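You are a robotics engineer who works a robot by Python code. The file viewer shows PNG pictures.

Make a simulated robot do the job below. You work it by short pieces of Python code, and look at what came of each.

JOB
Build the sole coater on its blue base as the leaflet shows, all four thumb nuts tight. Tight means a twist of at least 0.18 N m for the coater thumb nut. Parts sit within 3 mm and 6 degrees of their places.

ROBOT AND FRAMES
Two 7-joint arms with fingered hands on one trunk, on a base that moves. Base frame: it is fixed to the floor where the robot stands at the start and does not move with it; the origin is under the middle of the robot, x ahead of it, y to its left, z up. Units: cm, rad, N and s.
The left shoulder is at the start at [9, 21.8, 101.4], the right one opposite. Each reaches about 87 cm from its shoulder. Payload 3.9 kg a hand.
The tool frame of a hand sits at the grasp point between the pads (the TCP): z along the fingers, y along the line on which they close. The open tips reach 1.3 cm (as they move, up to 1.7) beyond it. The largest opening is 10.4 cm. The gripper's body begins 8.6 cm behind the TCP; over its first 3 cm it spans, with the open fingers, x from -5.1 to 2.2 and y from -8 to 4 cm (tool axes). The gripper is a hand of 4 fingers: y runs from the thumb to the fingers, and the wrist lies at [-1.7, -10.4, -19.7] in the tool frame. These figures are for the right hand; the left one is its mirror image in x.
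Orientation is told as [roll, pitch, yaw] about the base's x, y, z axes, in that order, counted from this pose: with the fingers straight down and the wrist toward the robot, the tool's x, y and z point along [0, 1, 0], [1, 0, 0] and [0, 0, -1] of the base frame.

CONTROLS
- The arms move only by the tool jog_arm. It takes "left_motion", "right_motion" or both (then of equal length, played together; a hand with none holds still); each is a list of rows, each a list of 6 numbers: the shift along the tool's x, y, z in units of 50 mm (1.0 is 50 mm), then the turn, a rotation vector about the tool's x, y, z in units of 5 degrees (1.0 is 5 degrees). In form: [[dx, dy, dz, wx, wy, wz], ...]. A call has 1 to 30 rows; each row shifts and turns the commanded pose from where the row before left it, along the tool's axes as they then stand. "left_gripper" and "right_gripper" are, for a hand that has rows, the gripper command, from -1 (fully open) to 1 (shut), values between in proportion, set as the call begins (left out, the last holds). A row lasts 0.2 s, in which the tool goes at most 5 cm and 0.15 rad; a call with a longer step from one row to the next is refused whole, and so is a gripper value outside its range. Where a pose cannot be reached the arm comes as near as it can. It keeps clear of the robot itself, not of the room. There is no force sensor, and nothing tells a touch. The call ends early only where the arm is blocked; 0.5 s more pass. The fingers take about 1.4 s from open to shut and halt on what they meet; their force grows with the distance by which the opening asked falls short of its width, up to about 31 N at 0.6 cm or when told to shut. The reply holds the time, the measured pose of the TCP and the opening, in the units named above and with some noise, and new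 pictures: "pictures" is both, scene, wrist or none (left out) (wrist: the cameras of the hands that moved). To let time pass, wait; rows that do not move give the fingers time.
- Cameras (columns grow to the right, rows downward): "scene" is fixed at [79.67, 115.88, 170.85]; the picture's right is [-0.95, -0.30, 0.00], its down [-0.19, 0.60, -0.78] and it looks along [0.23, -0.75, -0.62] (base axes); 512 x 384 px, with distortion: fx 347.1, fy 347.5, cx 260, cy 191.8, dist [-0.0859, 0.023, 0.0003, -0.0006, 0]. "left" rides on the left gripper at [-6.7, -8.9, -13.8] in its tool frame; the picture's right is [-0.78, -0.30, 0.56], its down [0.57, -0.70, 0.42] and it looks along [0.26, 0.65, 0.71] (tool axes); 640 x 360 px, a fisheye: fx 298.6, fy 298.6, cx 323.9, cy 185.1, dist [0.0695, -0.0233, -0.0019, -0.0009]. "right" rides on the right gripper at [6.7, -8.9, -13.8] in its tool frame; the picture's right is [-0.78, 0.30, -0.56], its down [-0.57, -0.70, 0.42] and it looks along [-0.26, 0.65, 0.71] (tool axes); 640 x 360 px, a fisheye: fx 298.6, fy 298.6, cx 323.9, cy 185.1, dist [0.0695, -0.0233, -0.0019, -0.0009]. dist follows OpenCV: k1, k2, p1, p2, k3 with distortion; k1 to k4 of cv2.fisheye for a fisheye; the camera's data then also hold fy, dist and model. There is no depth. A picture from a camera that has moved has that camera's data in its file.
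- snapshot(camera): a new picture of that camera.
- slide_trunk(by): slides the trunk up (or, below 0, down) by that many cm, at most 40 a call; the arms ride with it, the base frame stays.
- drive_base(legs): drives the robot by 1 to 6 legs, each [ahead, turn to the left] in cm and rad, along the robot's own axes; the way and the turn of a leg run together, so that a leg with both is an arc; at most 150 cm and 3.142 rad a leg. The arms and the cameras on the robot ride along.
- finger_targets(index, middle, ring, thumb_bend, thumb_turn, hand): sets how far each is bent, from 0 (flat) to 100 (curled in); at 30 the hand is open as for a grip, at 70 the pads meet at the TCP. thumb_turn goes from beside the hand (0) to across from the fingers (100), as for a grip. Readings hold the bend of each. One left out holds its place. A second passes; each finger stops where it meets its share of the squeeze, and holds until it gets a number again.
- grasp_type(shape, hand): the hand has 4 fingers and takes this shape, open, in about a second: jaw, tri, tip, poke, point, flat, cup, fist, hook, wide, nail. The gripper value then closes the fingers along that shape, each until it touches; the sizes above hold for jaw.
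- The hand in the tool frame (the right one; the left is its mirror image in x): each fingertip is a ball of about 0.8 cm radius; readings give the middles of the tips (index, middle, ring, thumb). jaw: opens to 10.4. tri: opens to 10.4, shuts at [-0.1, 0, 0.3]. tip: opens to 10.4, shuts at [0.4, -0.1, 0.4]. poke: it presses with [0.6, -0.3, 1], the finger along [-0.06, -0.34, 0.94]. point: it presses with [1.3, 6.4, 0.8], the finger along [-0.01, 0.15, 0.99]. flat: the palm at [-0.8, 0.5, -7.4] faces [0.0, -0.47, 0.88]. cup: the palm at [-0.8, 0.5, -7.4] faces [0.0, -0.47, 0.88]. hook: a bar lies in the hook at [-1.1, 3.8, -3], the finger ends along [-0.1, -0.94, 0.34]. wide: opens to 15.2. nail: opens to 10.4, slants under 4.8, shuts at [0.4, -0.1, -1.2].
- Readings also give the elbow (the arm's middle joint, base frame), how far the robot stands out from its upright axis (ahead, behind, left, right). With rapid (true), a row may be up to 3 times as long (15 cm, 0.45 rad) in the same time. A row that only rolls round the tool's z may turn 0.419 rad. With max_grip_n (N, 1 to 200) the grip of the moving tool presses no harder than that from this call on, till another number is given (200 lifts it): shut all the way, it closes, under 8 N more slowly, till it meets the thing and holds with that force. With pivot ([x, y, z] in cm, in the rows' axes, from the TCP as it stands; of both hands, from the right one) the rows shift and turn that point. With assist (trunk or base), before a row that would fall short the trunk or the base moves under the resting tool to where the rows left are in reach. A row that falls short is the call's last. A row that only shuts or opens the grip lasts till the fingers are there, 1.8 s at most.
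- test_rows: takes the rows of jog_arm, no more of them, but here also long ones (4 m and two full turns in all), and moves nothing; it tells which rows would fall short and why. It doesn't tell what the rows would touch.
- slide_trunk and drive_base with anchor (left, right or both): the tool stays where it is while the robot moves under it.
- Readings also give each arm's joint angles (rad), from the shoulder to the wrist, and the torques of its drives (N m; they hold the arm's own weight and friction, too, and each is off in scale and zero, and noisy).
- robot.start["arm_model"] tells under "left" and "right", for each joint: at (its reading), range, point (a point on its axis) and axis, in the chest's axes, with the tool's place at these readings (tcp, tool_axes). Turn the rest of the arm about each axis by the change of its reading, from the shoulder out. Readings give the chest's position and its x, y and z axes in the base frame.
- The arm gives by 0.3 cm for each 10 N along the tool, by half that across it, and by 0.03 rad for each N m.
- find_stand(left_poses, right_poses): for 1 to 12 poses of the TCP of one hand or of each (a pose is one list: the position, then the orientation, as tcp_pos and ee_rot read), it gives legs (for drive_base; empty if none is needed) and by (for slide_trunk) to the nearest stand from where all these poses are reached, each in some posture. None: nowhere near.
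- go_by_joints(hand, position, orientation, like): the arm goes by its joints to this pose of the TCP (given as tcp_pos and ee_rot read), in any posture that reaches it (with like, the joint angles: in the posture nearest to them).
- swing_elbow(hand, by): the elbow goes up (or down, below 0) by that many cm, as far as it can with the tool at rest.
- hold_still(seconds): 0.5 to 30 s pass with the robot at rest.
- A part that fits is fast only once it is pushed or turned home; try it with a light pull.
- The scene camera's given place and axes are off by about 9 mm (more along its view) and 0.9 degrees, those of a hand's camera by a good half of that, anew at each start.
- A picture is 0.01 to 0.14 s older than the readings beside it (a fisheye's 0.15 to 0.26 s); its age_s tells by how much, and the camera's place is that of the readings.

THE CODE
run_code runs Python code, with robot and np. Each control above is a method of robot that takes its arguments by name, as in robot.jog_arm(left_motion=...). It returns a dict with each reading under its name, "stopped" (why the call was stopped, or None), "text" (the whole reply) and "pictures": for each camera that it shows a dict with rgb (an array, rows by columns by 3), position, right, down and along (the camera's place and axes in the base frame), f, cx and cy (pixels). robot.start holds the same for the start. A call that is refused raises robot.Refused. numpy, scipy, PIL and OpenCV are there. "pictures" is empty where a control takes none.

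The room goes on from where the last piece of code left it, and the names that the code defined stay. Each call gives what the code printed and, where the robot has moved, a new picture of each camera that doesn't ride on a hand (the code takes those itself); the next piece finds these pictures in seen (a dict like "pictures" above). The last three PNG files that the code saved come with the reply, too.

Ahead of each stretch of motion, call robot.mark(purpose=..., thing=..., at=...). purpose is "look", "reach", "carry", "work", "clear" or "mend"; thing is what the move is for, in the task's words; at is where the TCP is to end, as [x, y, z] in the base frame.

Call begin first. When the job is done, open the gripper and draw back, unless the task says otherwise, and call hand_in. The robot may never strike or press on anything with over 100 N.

Request:
begin()

```text
The code runs in /workdir/runs/start0.
time_s: 0.0
left_tcp_pos: [54.17, 27.16, 116.95]
left_ee_rot: [0.003, -0.001, -0.001]
left_finger_gap: 10.37
left_shape: jaw
left_bend: [30.0, 30.0, 30.0, 30.0, 98.0]
left_fingertips: [[-1.14, 5.84, 0.32], [1.05, 6.03, 0.37], [3.56, 6.03, -0.01], [0.01, -5.93, 0.05]]
left_joint angles: [1.424, 1.176, -0.354, 1.737, 1.344, -2.011, 0.712]
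left_joint torques: [14.53, 6.25, 5.57, -1.65, -0.76, 0.81, 0.02]
left_elbow: [28.6, 42.38, 107.78]
right_tcp_pos: [49.81, -16.01, 113.25]
right_ee_rot: [0.0, 0.001, 0.0]
right_finger_gap: 10.37
right_shape: jaw
right_bend: [30.0, 30.0, 30.0, 30.0, 98.0]
right_fingertips: [[1.16, 5.84, 0.27], [-1.11, 6.03, 0.43], [-3.49, 5.88, -0.02], [0.02, -5.98, 0.06]]
right_joint angles: [1.614, 1.216, -0.611, 1.639, -1.716, 1.892, -2.414]
right_joint torques: [12.27, 5.0, 6.71, -0.86, -0.13, -0.76, 0.09]
right_elbow: [27.91, -41.61, 111.34]
trunk travel left (down, up): [-45.0, 49.0]
robot x, y, heading: [0.03, -0.29, -0.002]
stands out: [61.9, 24.1, 50.4, 49.4]
chest position: [-0.02, -0.05, 99.59]
chest axes: [[1.0, 0.0, -0.0002], [0.0, 1.0, 0.0], [0.0002, 0.0, 1.0]]
at 0 s; pictures: scene
```

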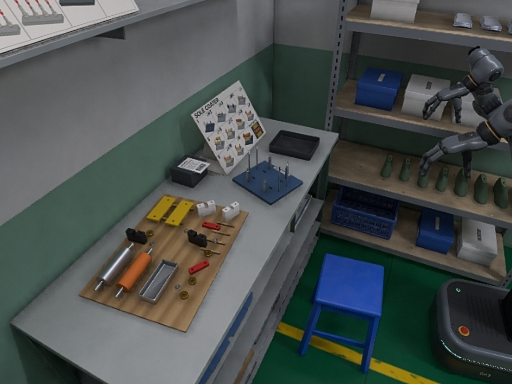

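```python
import json, pprint
from PIL import Image
s=robot.start
print([k for k in s.keys()])
for k,v in s.items():
    if k not in('pictures','text'): print(k, v)
print(s['pictures'].keys())
for c in ['scene','left','right']:
    r=robot.snapshot(camera=c)
    p=r['pictures'][c]
    print(c,{k:v for k,v in p.items() if k!='rgb'})
    im=Image.fromarray(p['rgb'])
    if c=='scene': im=im.resize((1536,1152),Image.LANCZOS)
    im.save(f'{c}.png')
print([m for m in dir(robot) if not m.startswith('_')])
```

```text
['stopped', 'text', 'time_s', 'left_tcp_pos', 'left_ee_rot', 'left_finger_gap', 'left_shape', 'left_bend', 'left_fingertips', 'left_joint angles', 'left_joint torques', 'left_elbow', 'right_tcp_pos', 'right_ee_rot', 'right_finger_gap', 'right_shape', 'right_bend', 'right_fingertips', 'right_joint angles', 'right_joint torques', 'right_elbow', 'trunk travel left (down, up)', 'robot x, y, heading', 'stands out', 'chest position', 'chest axes', 'pictures', 'arm_model']
stopped None
time_s 0.0
left_tcp_pos [54.17, 27.16, 116.95]
left_ee_rot [0.003, -0.001, -0.001]
left_finger_gap 10.37
left_shape jaw
left_bend [30.0, 30.0, 30.0, 30.0, 98.0]
left_fingertips [[-1.14, 5.84, 0.32], [1.05, 6.03, 0.37], [3.56, 6.03, -0.01], [0.01, -5.93, 0.05]]
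left_joint angles [1.424, 1.176, -0.354, 1.737, 1.344, -2.011, 0.712]
left_joint torques [14.53, 6.25, 5.57, -1.65, -0.76, 0.81, 0.02]
left_elbow [28.6, 42.38, 107.78]
right_tcp_pos [49.81, -16.01, 113.25]
right_ee_rot [0.0, 0.001, 0.0]
right_finger_gap 10.37
right_shape jaw
right_bend [30.0, 30.0, 30.0, 30.0, 98.0]
right_fingertips [[1.16, 5.84, 0.27], [-1.11, 6.03, 0.43], [-3.49, 5.88, -0.02], [0.02, -5.98, 0.06]]
right_joint angles [1.614, 1.216, -0.611, 1.639, -1.716, 1.892, -2.414]
right_joint torques [12.27, 5.0, 6.71, -0.86, -0.13, -0.76, 0.09]
right_elbow [27.91, -41.61, 111.34]
trunk travel left (down, up) [-45.0, 49.0]
robot x, y, heading [0.03, -0.29, -0.002]
stands out [61.9, 24.1, 50.4, 49.4]
chest position [-0.02, -0.05, 99.59]
chest axes [[1.0, 0.0, -0.0002], [0.0, 1.0, 0.0], [0.0002, 0.0, 1.0]]
arm_model {'left': {'at': [1.42489, 1.17688, -0.35378, 1.73608, 1.34338, -2.0101, 0.71227], 'range': [[-1.15192, 2.96706], [-0.40143, 2.56563], [-2.56563, 2.56563], [0.03491, 2.51327], [-2.86234, 2.86234], [-2.00713, 2.00713], [-3.00197, 3.00197]], 'point': [[6.98, 15.35, 0.01], [9.01, 21.78, 1.69], [14.5, 28.39, 2.89], [28.5, 42.4, 8.03], [33.72, 37.94, 17.01], [43.66, 28.84, 36.84], [46.98, 28.84, 32.45]], 'axis': [[0.0001, -0.9553, -0.2955], [0.1453, -0.2924, 0.9452], [-0.6327, -0.762, -0.1384], [0.6632, -0.4408, -0.6048], [-0.2903, 0.5934, -0.7508], [-0.5225, -0.7556, -0.3951], [-0.6022, -0.0011, 0.7984]], 'slides': [False, False, False, False, False, False, False], 'tcp': [54.12, 27.19, 17.19], 'tool_axes': [[0.0009, 1.0, 0.0021], [1.0, -0.0009, 0.0005], [0.0005, 0.0021, -1.0]]}, 'right': {'at': [1.61443, 1.21702, -0.61104, 1.63921, -1.71514, 1.89124, -2.41431], 'range': [[-1.15192, 2.96706], [-0.40143, 2.56563], [-2.56563, 2.56563], [0.03491, 2.51327], [-2.86234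, 2.86234], [-2.00713, 2.00713], [-3.00197, 3.00197]], 'point': [[6.98, -15.36, 0.01], [9.03, -21.67, 2.06], [14.3, -28.18, 4.31], [27.85, -41.65, 11.65], [33.85, -36.88, 19.97], [39.31, -17.66, 33.23], [42.62, -17.66, 28.83]], 'axis': [[-0.0001, -0.9553, 0.2955], [0.0438, -0.2952, -0.9544], [0.6075, -0.7505, 0.26], [-0.6748, -0.3149, 0.6675], [0.3766, 0.6309, 0.6783], [-0.5311, 0.747, -0.3999], [0.6018, 0.0002, -0.7986]], 'slides': [False, False, False, False, False, False, False], 'tcp': [49.75, -15.97, 13.57], 'tool_axes': [[-0.0001, 1.0, 0.0003], [1.0, 0.0001, 0.0], [0.0, 0.0003, -1.0]]}}
dict_keys(['scene', 'right', 'left'])
scene {'position': array([ 79.67, 115.88, 170.85]), 'right': array([-0.9539, -0.3   ,  0.    ]), 'down': array([-0.1872,  0.5953, -0.7814]), 'along': array([ 0.2344, -0.7454, -0.624 ]), 'f': 347.1, 'cx': 260.0, 'cy': 191.8, 'fy': 347.5, 'dist': array([-0.0859,  0.023 ,  0.0003, -0.0006,  0.    ]), 'model': 'radial', 'age_s': 0.125}
left {'position': array([ 45.02,  20.39, 130.54]), 'right': array([-0.2979, -0.7741, -0.5585]), 'down': array([-0.7   ,  0.575 , -0.4236]), 'along': array([ 0.649 ,  0.2647, -0.7132]), 'f': 298.6, 'cx': 323.9, 'cy': 185.1, 'fy': 298.6, 'dist': array([ 0.0695, -0.0233, -0.0019, -0.0009]), 'model': 'fisheye', 'age_s': 0.232}
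right {'position': array([ 40.96,  -9.2 , 127.09]), 'right': array([ 0.2969, -0.7753,  0.5574]), 'down': array([-0.7001, -0.5737, -0.425 ]), 'along': array([ 0.6494, -0.2641, -0.7132]), 'f': 298.6, 'cx': 323.9, 'cy': 185.1, 'fy': 298.6, 'dist': array([ 0.0695, -0.0233, -0.0019, -0.0009]), 'model': 'fisheye', 'age_s': 0.235}
['Refused', 'start']
at 0 s; pictures: scene.png, left.png, right.png
```

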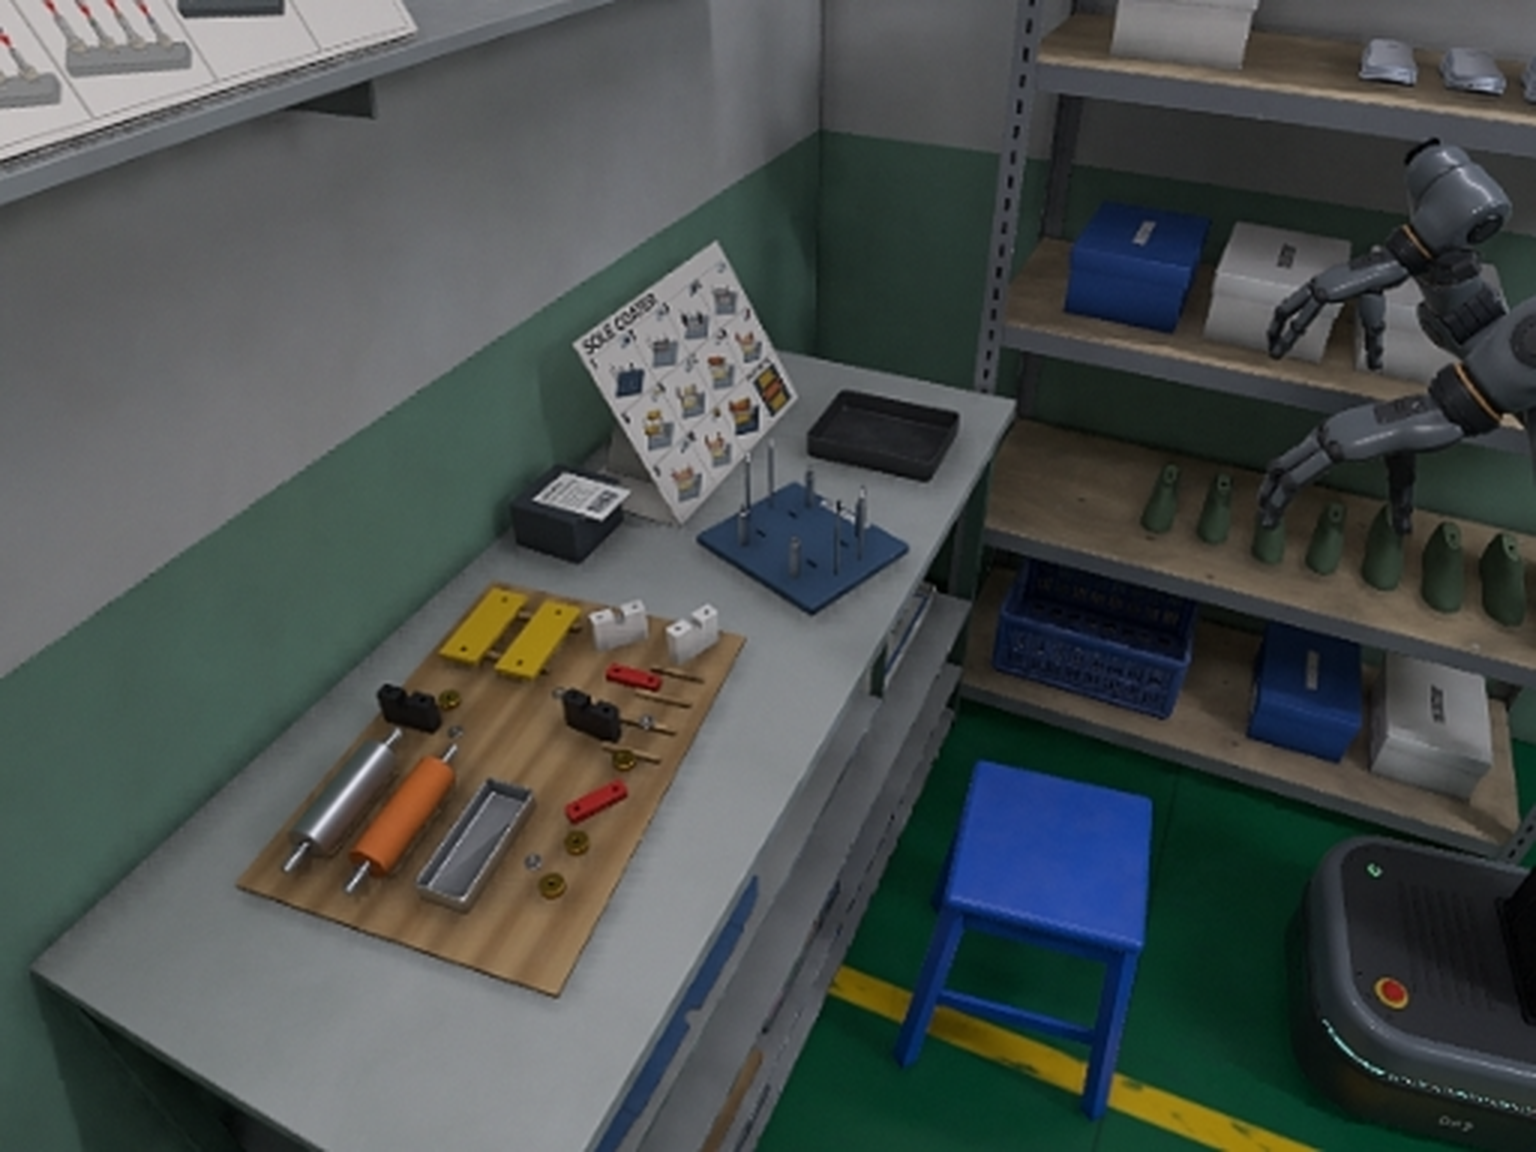

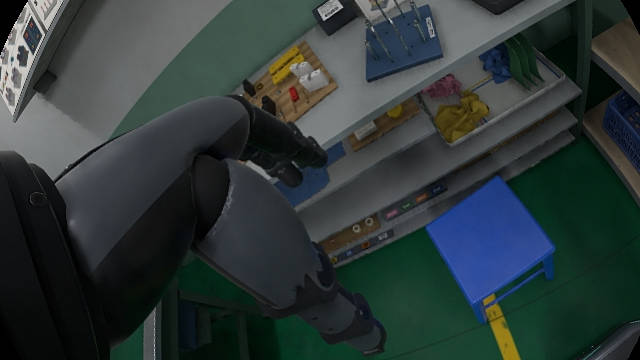

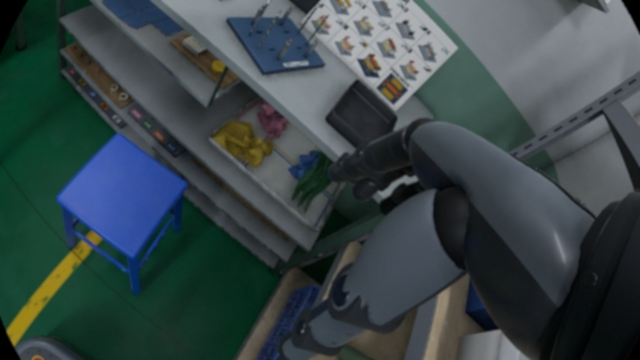

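```python
import cv2, numpy as np
from scipy.spatial.transform import Rotation as Rot
np.set_printoptions(precision=2,suppress=True,linewidth=160)
lib = r'''
import cv2, numpy as np
from PIL import Image, ImageDraw
from scipy.spatial.transform import Rotation as Rot
def camR(p): 
    M=np.array([p['right'],p['down'],p['along']],float).T
    u,s,vt=np.linalg.svd(M); return u@vt
def K(p): return np.array([[p['f'],0,p['cx']],[0,p.get('fy',p['f']),p['cy']],[0,0,1.]])
def rays(p,uv):
    uv=np.array(uv,float).reshape(-1,1,2)
    if p['model']=='fisheye':
        x=(uv[:,0,0]-p['cx'])/p['f']; y=(uv[:,0,1]-p['cy'])/p['fy']
        rd=np.hypot(x,y)+1e-12; th=rd.copy(); k=p['dist']
        for i in range(20):
            t2=th*th
            fv=th*(1+k[0]*t2+k[1]*t2**2+k[2]*t2**3+k[3]*t2**4)-rd
            df=1+3*k[0]*t2+5*k[1]*t2**2+7*k[2]*t2**3+9*k[3]*t2**4
            th=th-fv/df
        d=np.stack([np.sin(th)*x/rd,np.sin(th)*y/rd,np.cos(th)],1)
    else:
        n=cv2.undistortPoints(uv,K(p),np.array(p['dist']))[:,0]
        d=np.c_[n,np.ones(len(n))]; d/=np.linalg.norm(d,axis=1)[:,None]
    return d@camR(p).T
def proj(p,P):
    P=np.array(P,float); sh=P.shape; P=P.reshape(-1,3)
    c=(P-np.array(p['position']))@camR(p)
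    k=p['dist']
    if p['model']=='fisheye':
        r=np.hypot(c[:,0],c[:,1])+1e-12; th=np.arctan2(r,c[:,2]); t2=th*th
        rd=th*(1+k[0]*t2+k[1]*t2**2+k[2]*t2**3+k[3]*t2**4)
        x=rd*c[:,0]/r; y=rd*c[:,1]/r
    else:
        a=c[:,0]/c[:,2]; b=c[:,1]/c[:,2]; r2=a*a+b*b
        rad=1+k[0]*r2+k[1]*r2*r2+k[4]*r2**3
        x=a*rad+2*k[2]*a*b+k[3]*(r2+2*a*a); y=b*rad+k[2]*(r2+2*b*b)+2*k[3]*a*b
    o=np.stack([p['f']*x+p['cx'],p['fy']*y+p['cy']],1)
    return o.reshape(sh[:-1]+(2,))
def onz(p,uv,z):
    d=rays(p,uv); o=np.array(p['position'])
    t=(z-o[2])/d[:,2]
    r=o+d*t[:,None]
    return r[0] if np.array(uv).ndim==1 else r
def tri(obs):
    A=np.zeros((3,3));b=np.zeros(3);L=[]
    for p,uv in obs:
        d=rays(p,uv)[0];o=np.array(p['position']);M=np.eye(3)-np.outer(d,d);A+=M;b+=M@o;L.append((M,o))
    X=np.linalg.solve(A,b)
    return X,[round(float(np.linalg.norm(M@(X-o))),2) for M,o in L]
def crop(p,box,scale,name=None,grid=None,gain=1.0):
    x0,y0,x1,y1=box
    rgb=p['rgb'] if isinstance(p,dict) else p
    a=np.clip(rgb.astype(float)*gain,0,255).astype(np.uint8)
    im=Image.fromarray(a).crop(box).resize((int((x1-x0)*scale),int((y1-y0)*scale)),Image.BICUBIC)
    if grid:
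        d=ImageDraw.Draw(im)
        for x in range(-(-x0//grid)*grid,x1,grid):
            X=(x-x0+.5)*scale; d.line([(X,0),(X,8)],fill=(0,255,255)); d.text((X+2,8),str(x),fill=(0,255,255))
            for y in range(-(-y0//grid)*grid,y1,grid):
                Y=(y-y0+.5)*scale; d.point([(X,Y),(X+1,Y),(X,Y+1),(X-1,Y),(X,Y-1)],fill=(0,255,255))
        for y in range(-(-y0//grid)*grid,y1,grid):
            Y=(y-y0+.5)*scale; d.line([(0,Y),(8,Y)],fill=(0,255,255)); d.text((10,Y-5),str(y),fill=(0,255,255))
    if name: im.save(name)
    return im
def ortho(p,z,xr,yr,ppc=20,name=None,grid=5,gain=1.0):
    # top view: picture up=+x, left=+y
    H=int((xr[1]-xr[0])*ppc);W=int((yr[1]-yr[0])*ppc)
    xs=xr[1]-(np.arange(H)+.5)/ppc; ys=yr[1]-(np.arange(W)+.5)/ppc
    X,Y=np.meshgrid(xs,ys,indexing='ij')
    uv=proj(p,np.stack([X,Y,np.full_like(X,z)],-1)).astype(np.float32)
    o=cv2.remap(np.ascontiguousarray(p['rgb']),uv[...,0],uv[...,1],cv2.INTER_CUBIC)
    o=np.clip(o.astype(float)*gain,0,255).astype(np.uint8)
    im=Image.fromarray(o)
    if grid:
        d=ImageDraw.Draw(im)
        for x in np.arange(np.ceil(xr[0]/grid)*grid,xr[1],grid):
            v=(xr[1]-x)*ppc; d.text((2,v-5),'%g'%x,fill=(0,255,255))
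            for y in np.arange(np.ceil(yr[0]/grid)*grid,yr[1],grid):
                u=(yr[1]-y)*ppc; d.line([(u-2,v),(u+2,v)],fill=(0,255,255)); d.line([(u,v-2),(u,v+2)],fill=(0,255,255))
        for y in np.arange(np.ceil(yr[0]/grid)*grid,yr[1],grid):
            u=(yr[1]-y)*ppc; d.text((u-6,2),'%g'%y,fill=(0,255,255))
    if name: im.save(name)
    return im
R0=np.array([[0,1,0],[1,0,0],[0,0,-1.]]).T
def rpy2R(r): return Rot.from_euler('xyz',r).as_matrix()@R0
def R2rpy(R): return Rot.from_matrix(R@R0.T).as_euler('xyz')
'''
open('lib.py','w').write(lib); exec(lib)
def snap(c,n=1):
    ps=[robot.snapshot(camera=c)['pictures'][c] for i in range(n)]
    p=dict(ps[-1])
    if n>1:
        p['rgb']=np.mean([q['rgb'].astype(float) for q in ps],0).round().astype(np.uint8)
        for k in('position','right','down','along'): p[k]=np.mean([q[k] for q in ps],0)
    return p
S0=snap('scene',12);L0=snap('left',8);Rr0=snap('right',8)
crop(S0,(180,70,330,215),8,'a.png',10,1.3)
crop(S0,(70,185,260,340),7,'b.png',10,1.3)
crop(L0,(220,0,480,140),5,'c.png',10,1.3)
```

```text
at 0 s; pictures: a.png, b.png, c.png
```

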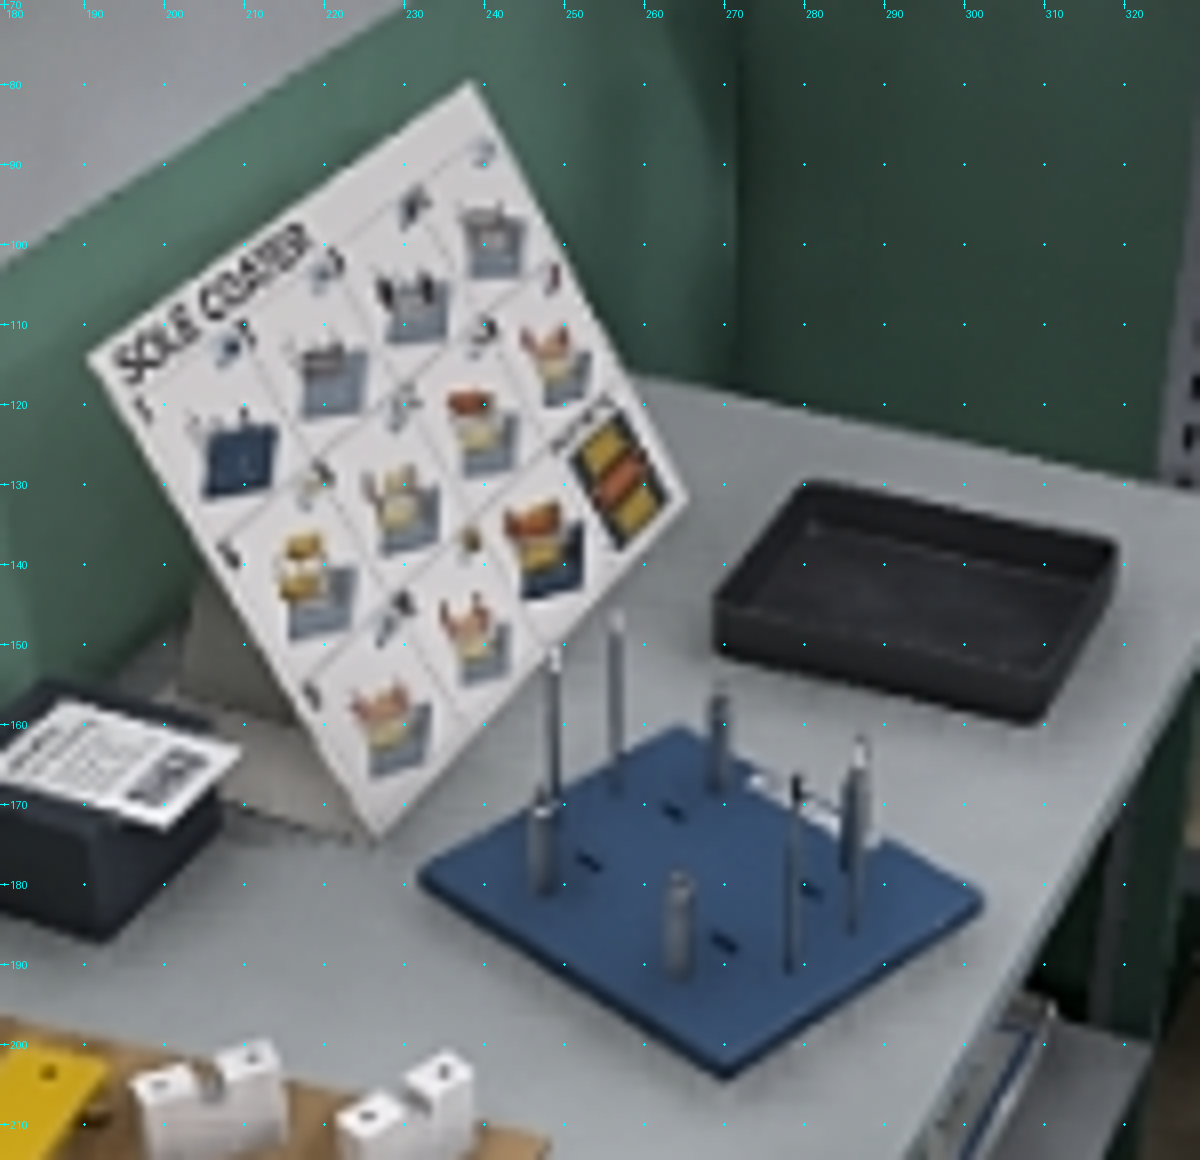

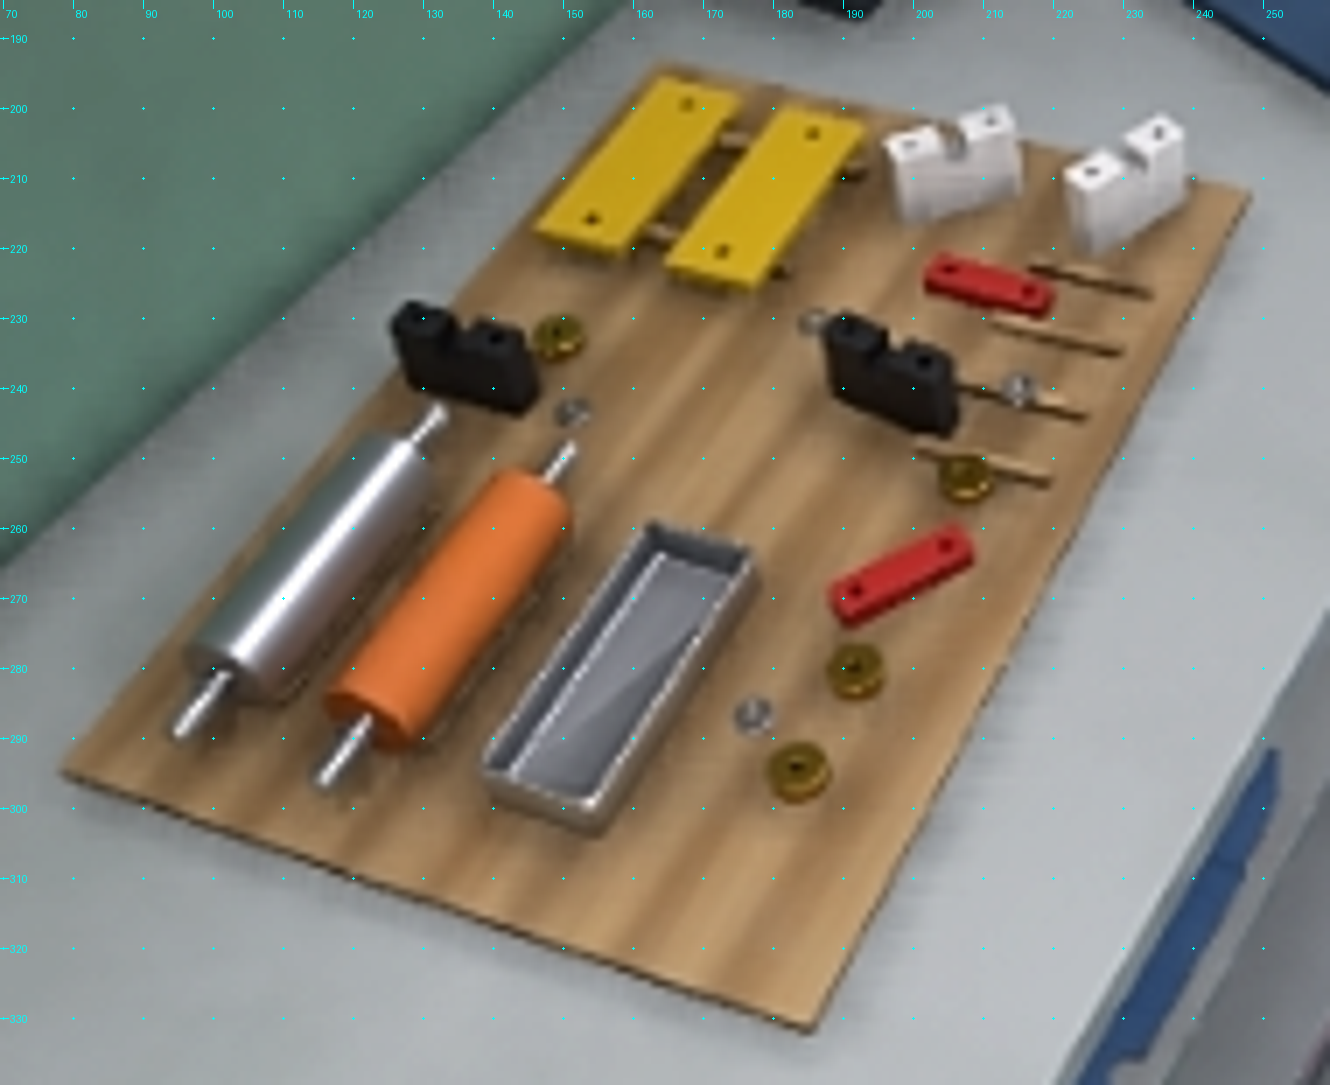

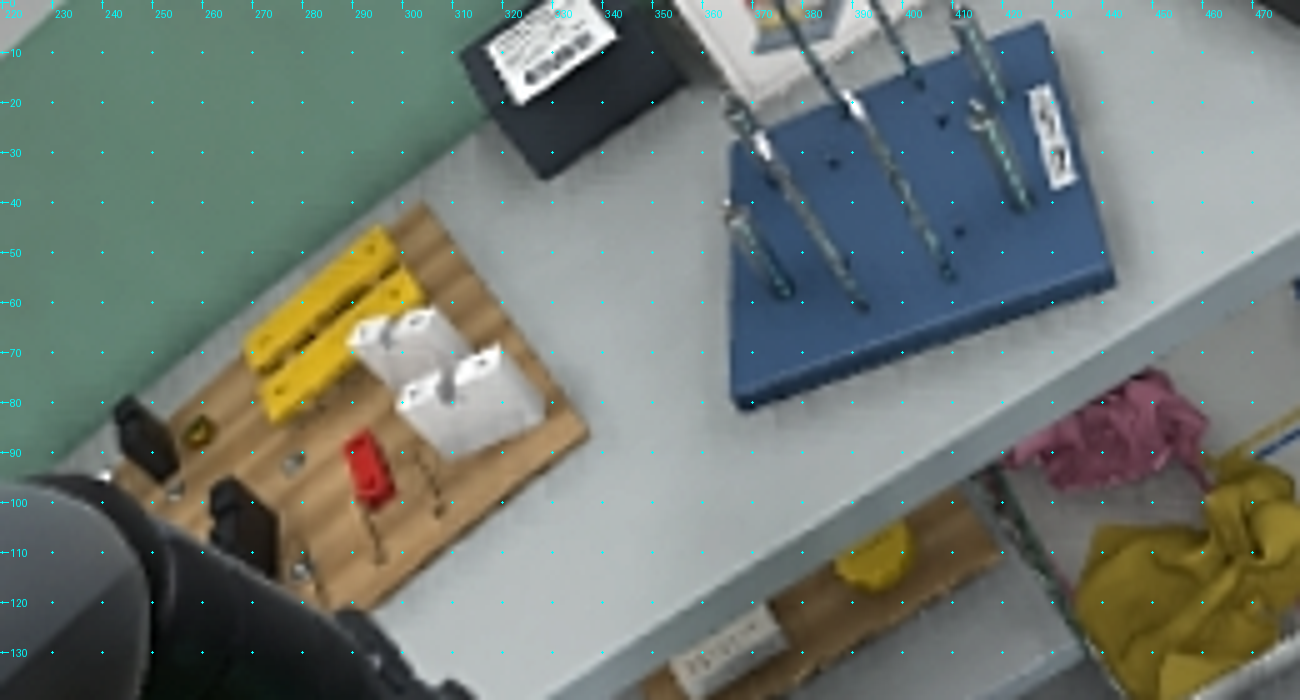

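```python
crop(Rr0,(200,0,470,150),5,'a.png',10,1.3)
crop(S0,(260,230,512,384),5,'b.png',10,1.3)
crop(L0,(400,150,640,360),4,'c.png',10,1.3)
print('board corner',tri([(S0,(248,212.5)),(L0,(337,86.5))]))
print('board corner far',tri([(S0,(164,193)),(L0,(304,40))]))
print('base near corner',tri([(S0,(270,202.5)),(L0,(366,79))]))
print('base corner',tri([(S0,(302,181.5)),(L0,(441,53))]))
print('base corner',tri([(S0,(232,178.5)),(L0,(366,29))]))
print('base corner',tri([(S0,(264.5,160)),(L0,(427.5,4))]))
for a,b in [((327,253),(498,176)),((384,266),(555,247)),((380,315),(471,303)),((313,302),(427,227))]:
    print('stool',tri([(S0,a),(L0,b)]))
```

```text
board corner (array([113.76,  23.43,  83.06]), [0.7, 0.7])
board corner far (array([149.96,  22.96,  83.71]), [0.89, 0.89])
base near corner (array([107.15,  16.28,  83.9 ]), [0.68, 0.68])
base corner (array([98.12, -1.11, 83.69]), [0.69, 0.69])
base corner (array([126.86,   5.97,  84.08]), [0.84, 0.84])
base corner (array([117.66, -11.39,  84.24]), [0.75, 0.75])
stool (array([82.86,  0.57, 45.67]), [0.75, 0.75])
stool (array([56.23,  0.35, 45.06]), [0.84, 0.84])
stool (array([56.64, 27.13, 44.76]), [0.72, 0.72])
stool (array([84.21, 27.09, 42.31]), [0.65, 0.65])
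at 0 s; pictures: a.png, b.png, c.png
```

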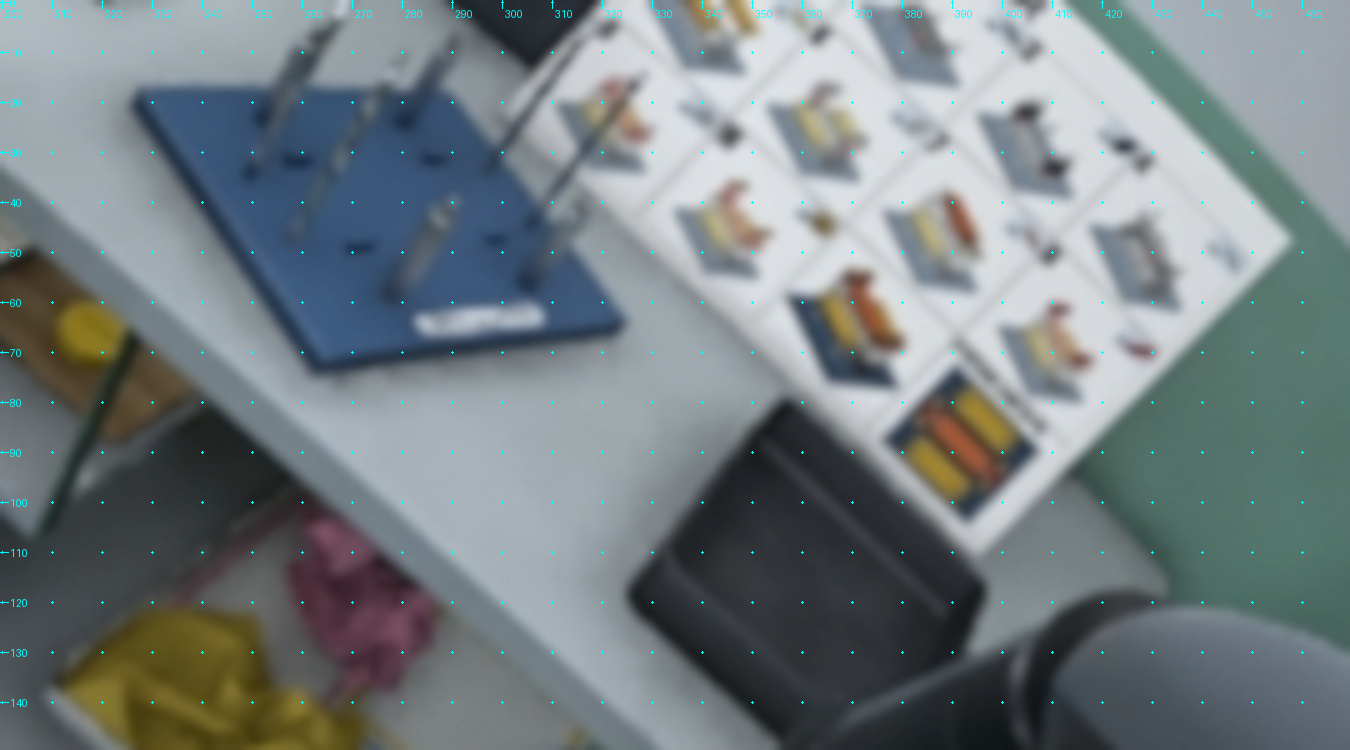

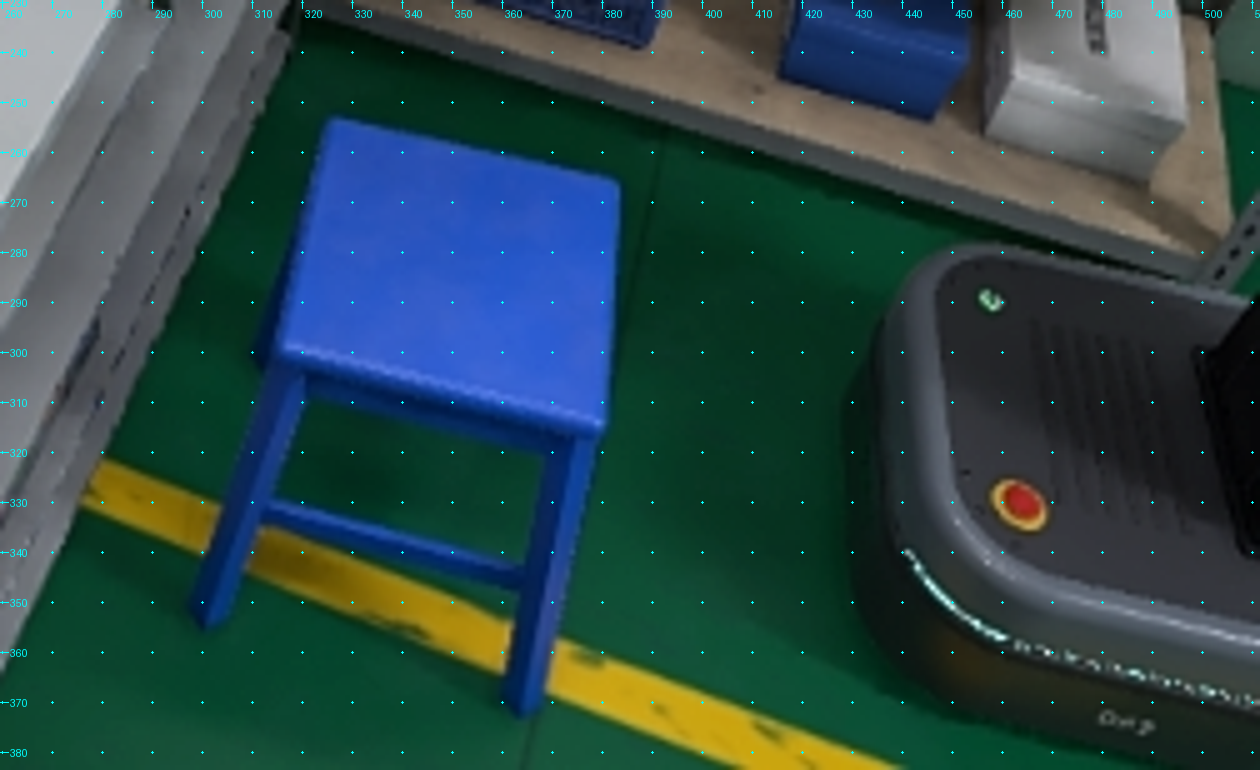

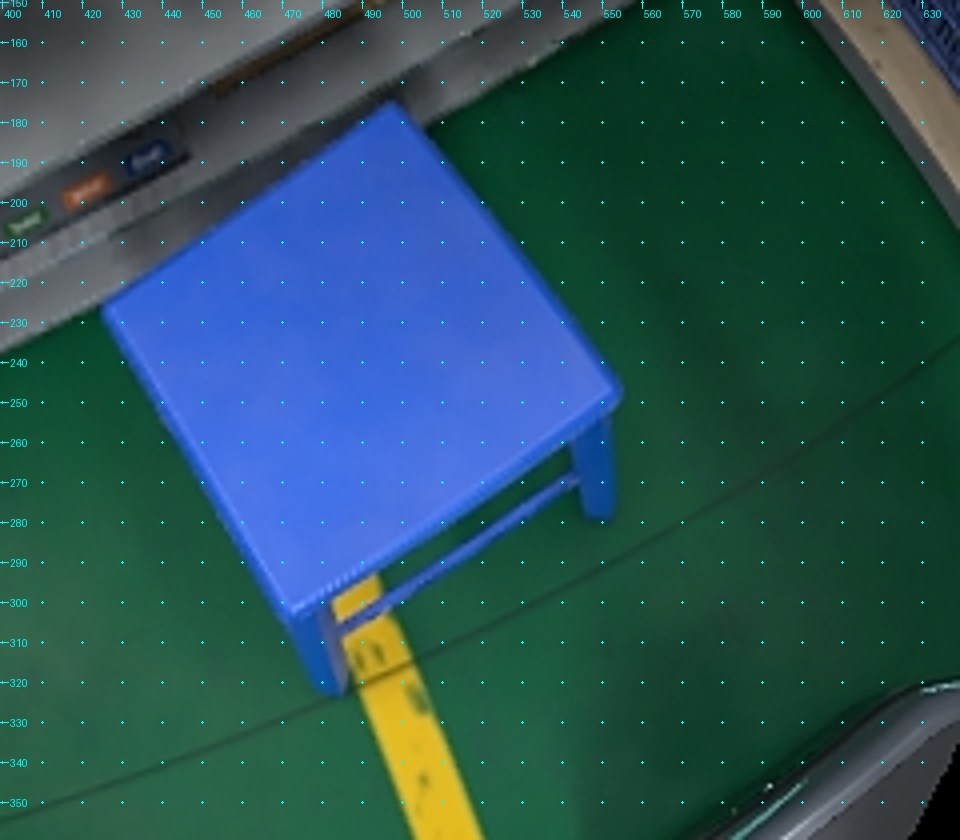

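```python
ortho(S0,83,(85,170),(-50,100),8,'a.png',10,1.3)
ortho(S0,0,(-40,140),(-90,90),6,'b.png',10,1.5)
ortho(L0,0,(-40,140),(-90,150),5,'c.png',10,1.5)
```

```text
at 0 s; pictures: a.png, b.png, c.png
```

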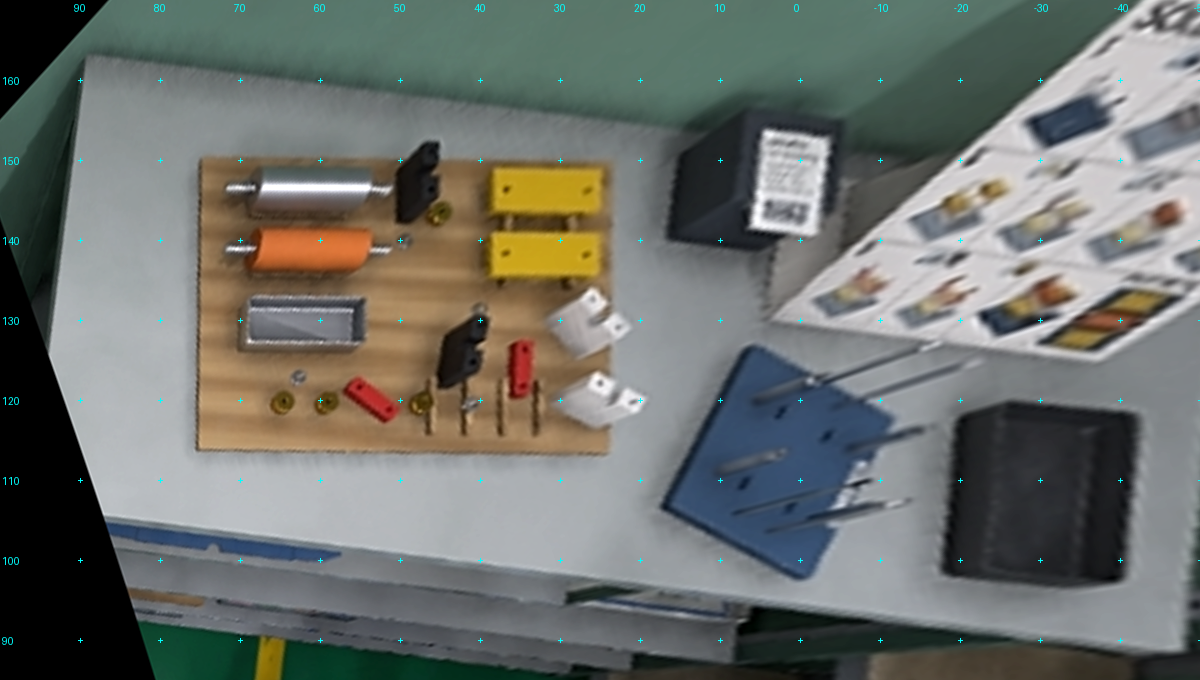

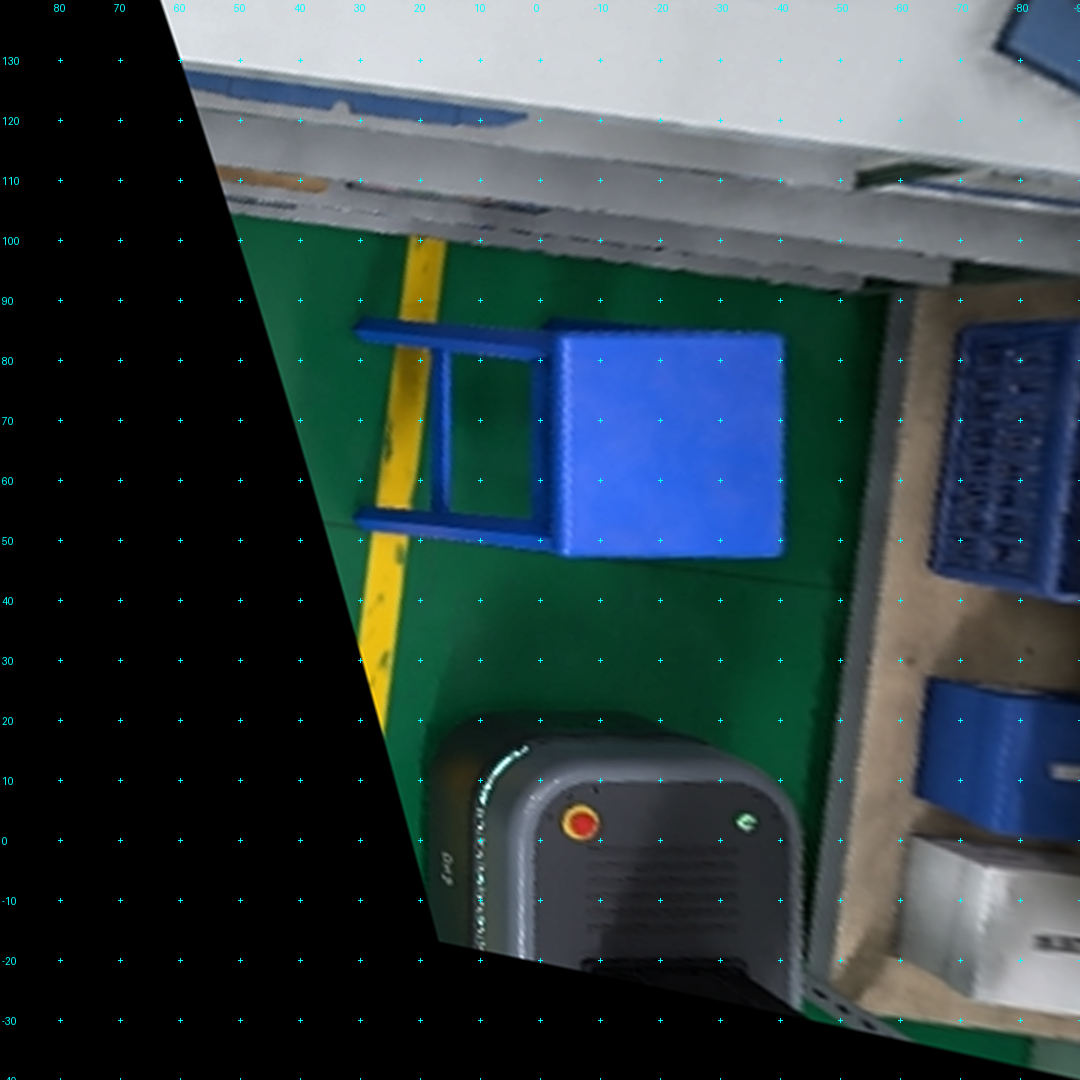

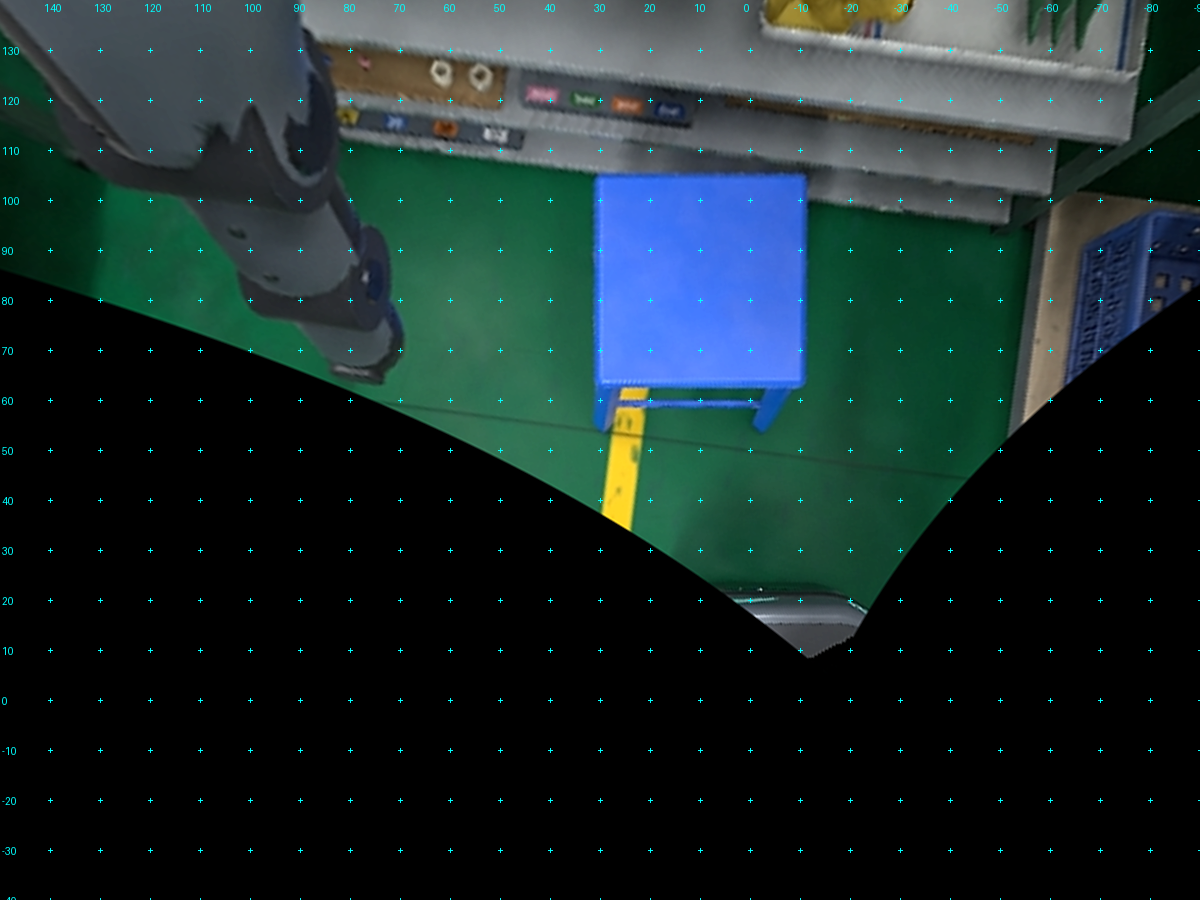

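```python
crop(L0,(0,0,160,160),5,'a.png',10,1.3)
crop(L0,(120,220,340,360),5,'b.png',10,2.2)
print('bracket',tri([(S0,(124,33)),(L0,(50,80))]))
print('leaflet TR',tri([(S0,(238,79.5)),(Rr0,(457.5,47.5))]))
print('leaflet BR',tri([(S0,(265.5,132)),(Rr0,(394.5,110))]))
print('leaflet BL',tri([(S0,(226.5,174.5)),(Rr0,(301,21)),(L0,(370,21))]))
kin=r'''
AM=robot.start['arm_model']
def skew(w): return np.array([[0,-w[2],w[1]],[w[2],0,-w[0]],[-w[1],w[0],0]])
def rod(w,a):
    Kk=skew(w); return np.eye(3)+np.sin(a)*Kk+(1-np.cos(a))*Kk@Kk
class Arm:
    def __init__(s,h):
        m=AM[h]; s.q0=np.array(m['at']); s.rg=np.array(m['range']); s.P=np.array(m['point']); A=np.array(m['axis']); s.A=A/np.linalg.norm(A,axis=1)[:,None]
        s.t=np.array(m['tcp']); u,_,vt=np.linalg.svd(np.array(m['tool_axes']).T); s.R=u@vt
    def fk(s,q):
        R=np.eye(3);t=np.zeros(3);Ps=[];As=[]
        for i in range(7):
            Ps.append(R@s.P[i]+t);As.append(R@s.A[i])
            Ri=rod(s.A[i],q[i]-s.q0[i]); t=t+R@(s.P[i]-Ri@s.P[i]); R=R@Ri
        return R@s.t+t,R@s.R,np.array(Ps),np.array(As)
    def ik(s,p,R,q,it=60,marg=0.03,cent=0.0):
        q=np.array(q,float); mid=s.rg.mean(1); half=(s.rg[:,1]-s.rg[:,0])/2
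        for k in range(it):
            t,Rc,Ps,As=s.fk(q)
            e=np.r_[(p-t)/30,Rot.from_matrix(R@Rc.T).as_rotvec()]
            if np.linalg.norm(e)<1e-3 and (cent==0 or k>8): break
            J=np.r_[np.cross(As,t-Ps).T/30,As.T]
            W=np.ones(7)
            for _ in range(2):
                Jw=J*W; Ji=Jw.T@np.linalg.inv(Jw@Jw.T+1e-3*np.eye(6))
                dq=W*(Ji@e)
                if cent and k<=6:
                    x=(q-mid)/half; g=-cent*x**5; dq=dq+(np.eye(7)-np.linalg.pinv(J)@J)@g
                hit=((q>=s.rg[:,1]-marg-1e-6)&(dq>0))|((q<=s.rg[:,0]+marg+1e-6)&(dq<0))
                if not hit.any(): break
                W[hit]=0
            n=np.abs(dq).max()
            if n>0.4: dq*=0.4/n
            q=np.clip(q+dq,s.rg[:,0]+marg,s.rg[:,1]-marg)
        t,Rc,Ps,As=s.fk(q)
        return q,np.linalg.norm(p-t),np.linalg.norm(Rot.from_matrix(R@Rc.T).as_rotvec())
ARM={h:Arm(h) for h in('left','right')}
def Rz(a): return Rot.from_euler('z',a).as_matrix()
def Rd(yaw_deg): return Rz(np.radians(yaw_deg))@R0
def tochest(stand,p,R):
    x,y,h,z=stand; Rc=Rz(h); return Rc.T@(np.array(p)-[x,y,z]),Rc.T@R
'''
open('kin.py','w').write(kin); exec(kin)
t,R,Ps,As=ARM['left'].fk(ARM['left'].q0);print(t,Ps)
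```

```text
bracket (array([117.3 ,  69.48, 149.47]), [7.95, 7.95])
leaflet TR (array([139.79, -39.44, 108.92]), [0.32, 0.32])
leaflet BR (array([124.94, -37.37,  83.35]), [0.37, 0.37])
leaflet BL (array([130.48,   3.12,  83.61]), [0.98, 0.25, 0.9])
[54.12 27.19 17.19] [[ 6.98 15.35  0.01]
 [ 9.01 21.78  1.69]
 [14.5  28.39  2.89]
 [28.5  42.4   8.03]
 [33.72 37.94 17.01]
 [43.66 28.84 36.84]
 [46.98 28.84 32.45]]
at 0 s; pictures: a.png, b.png
```

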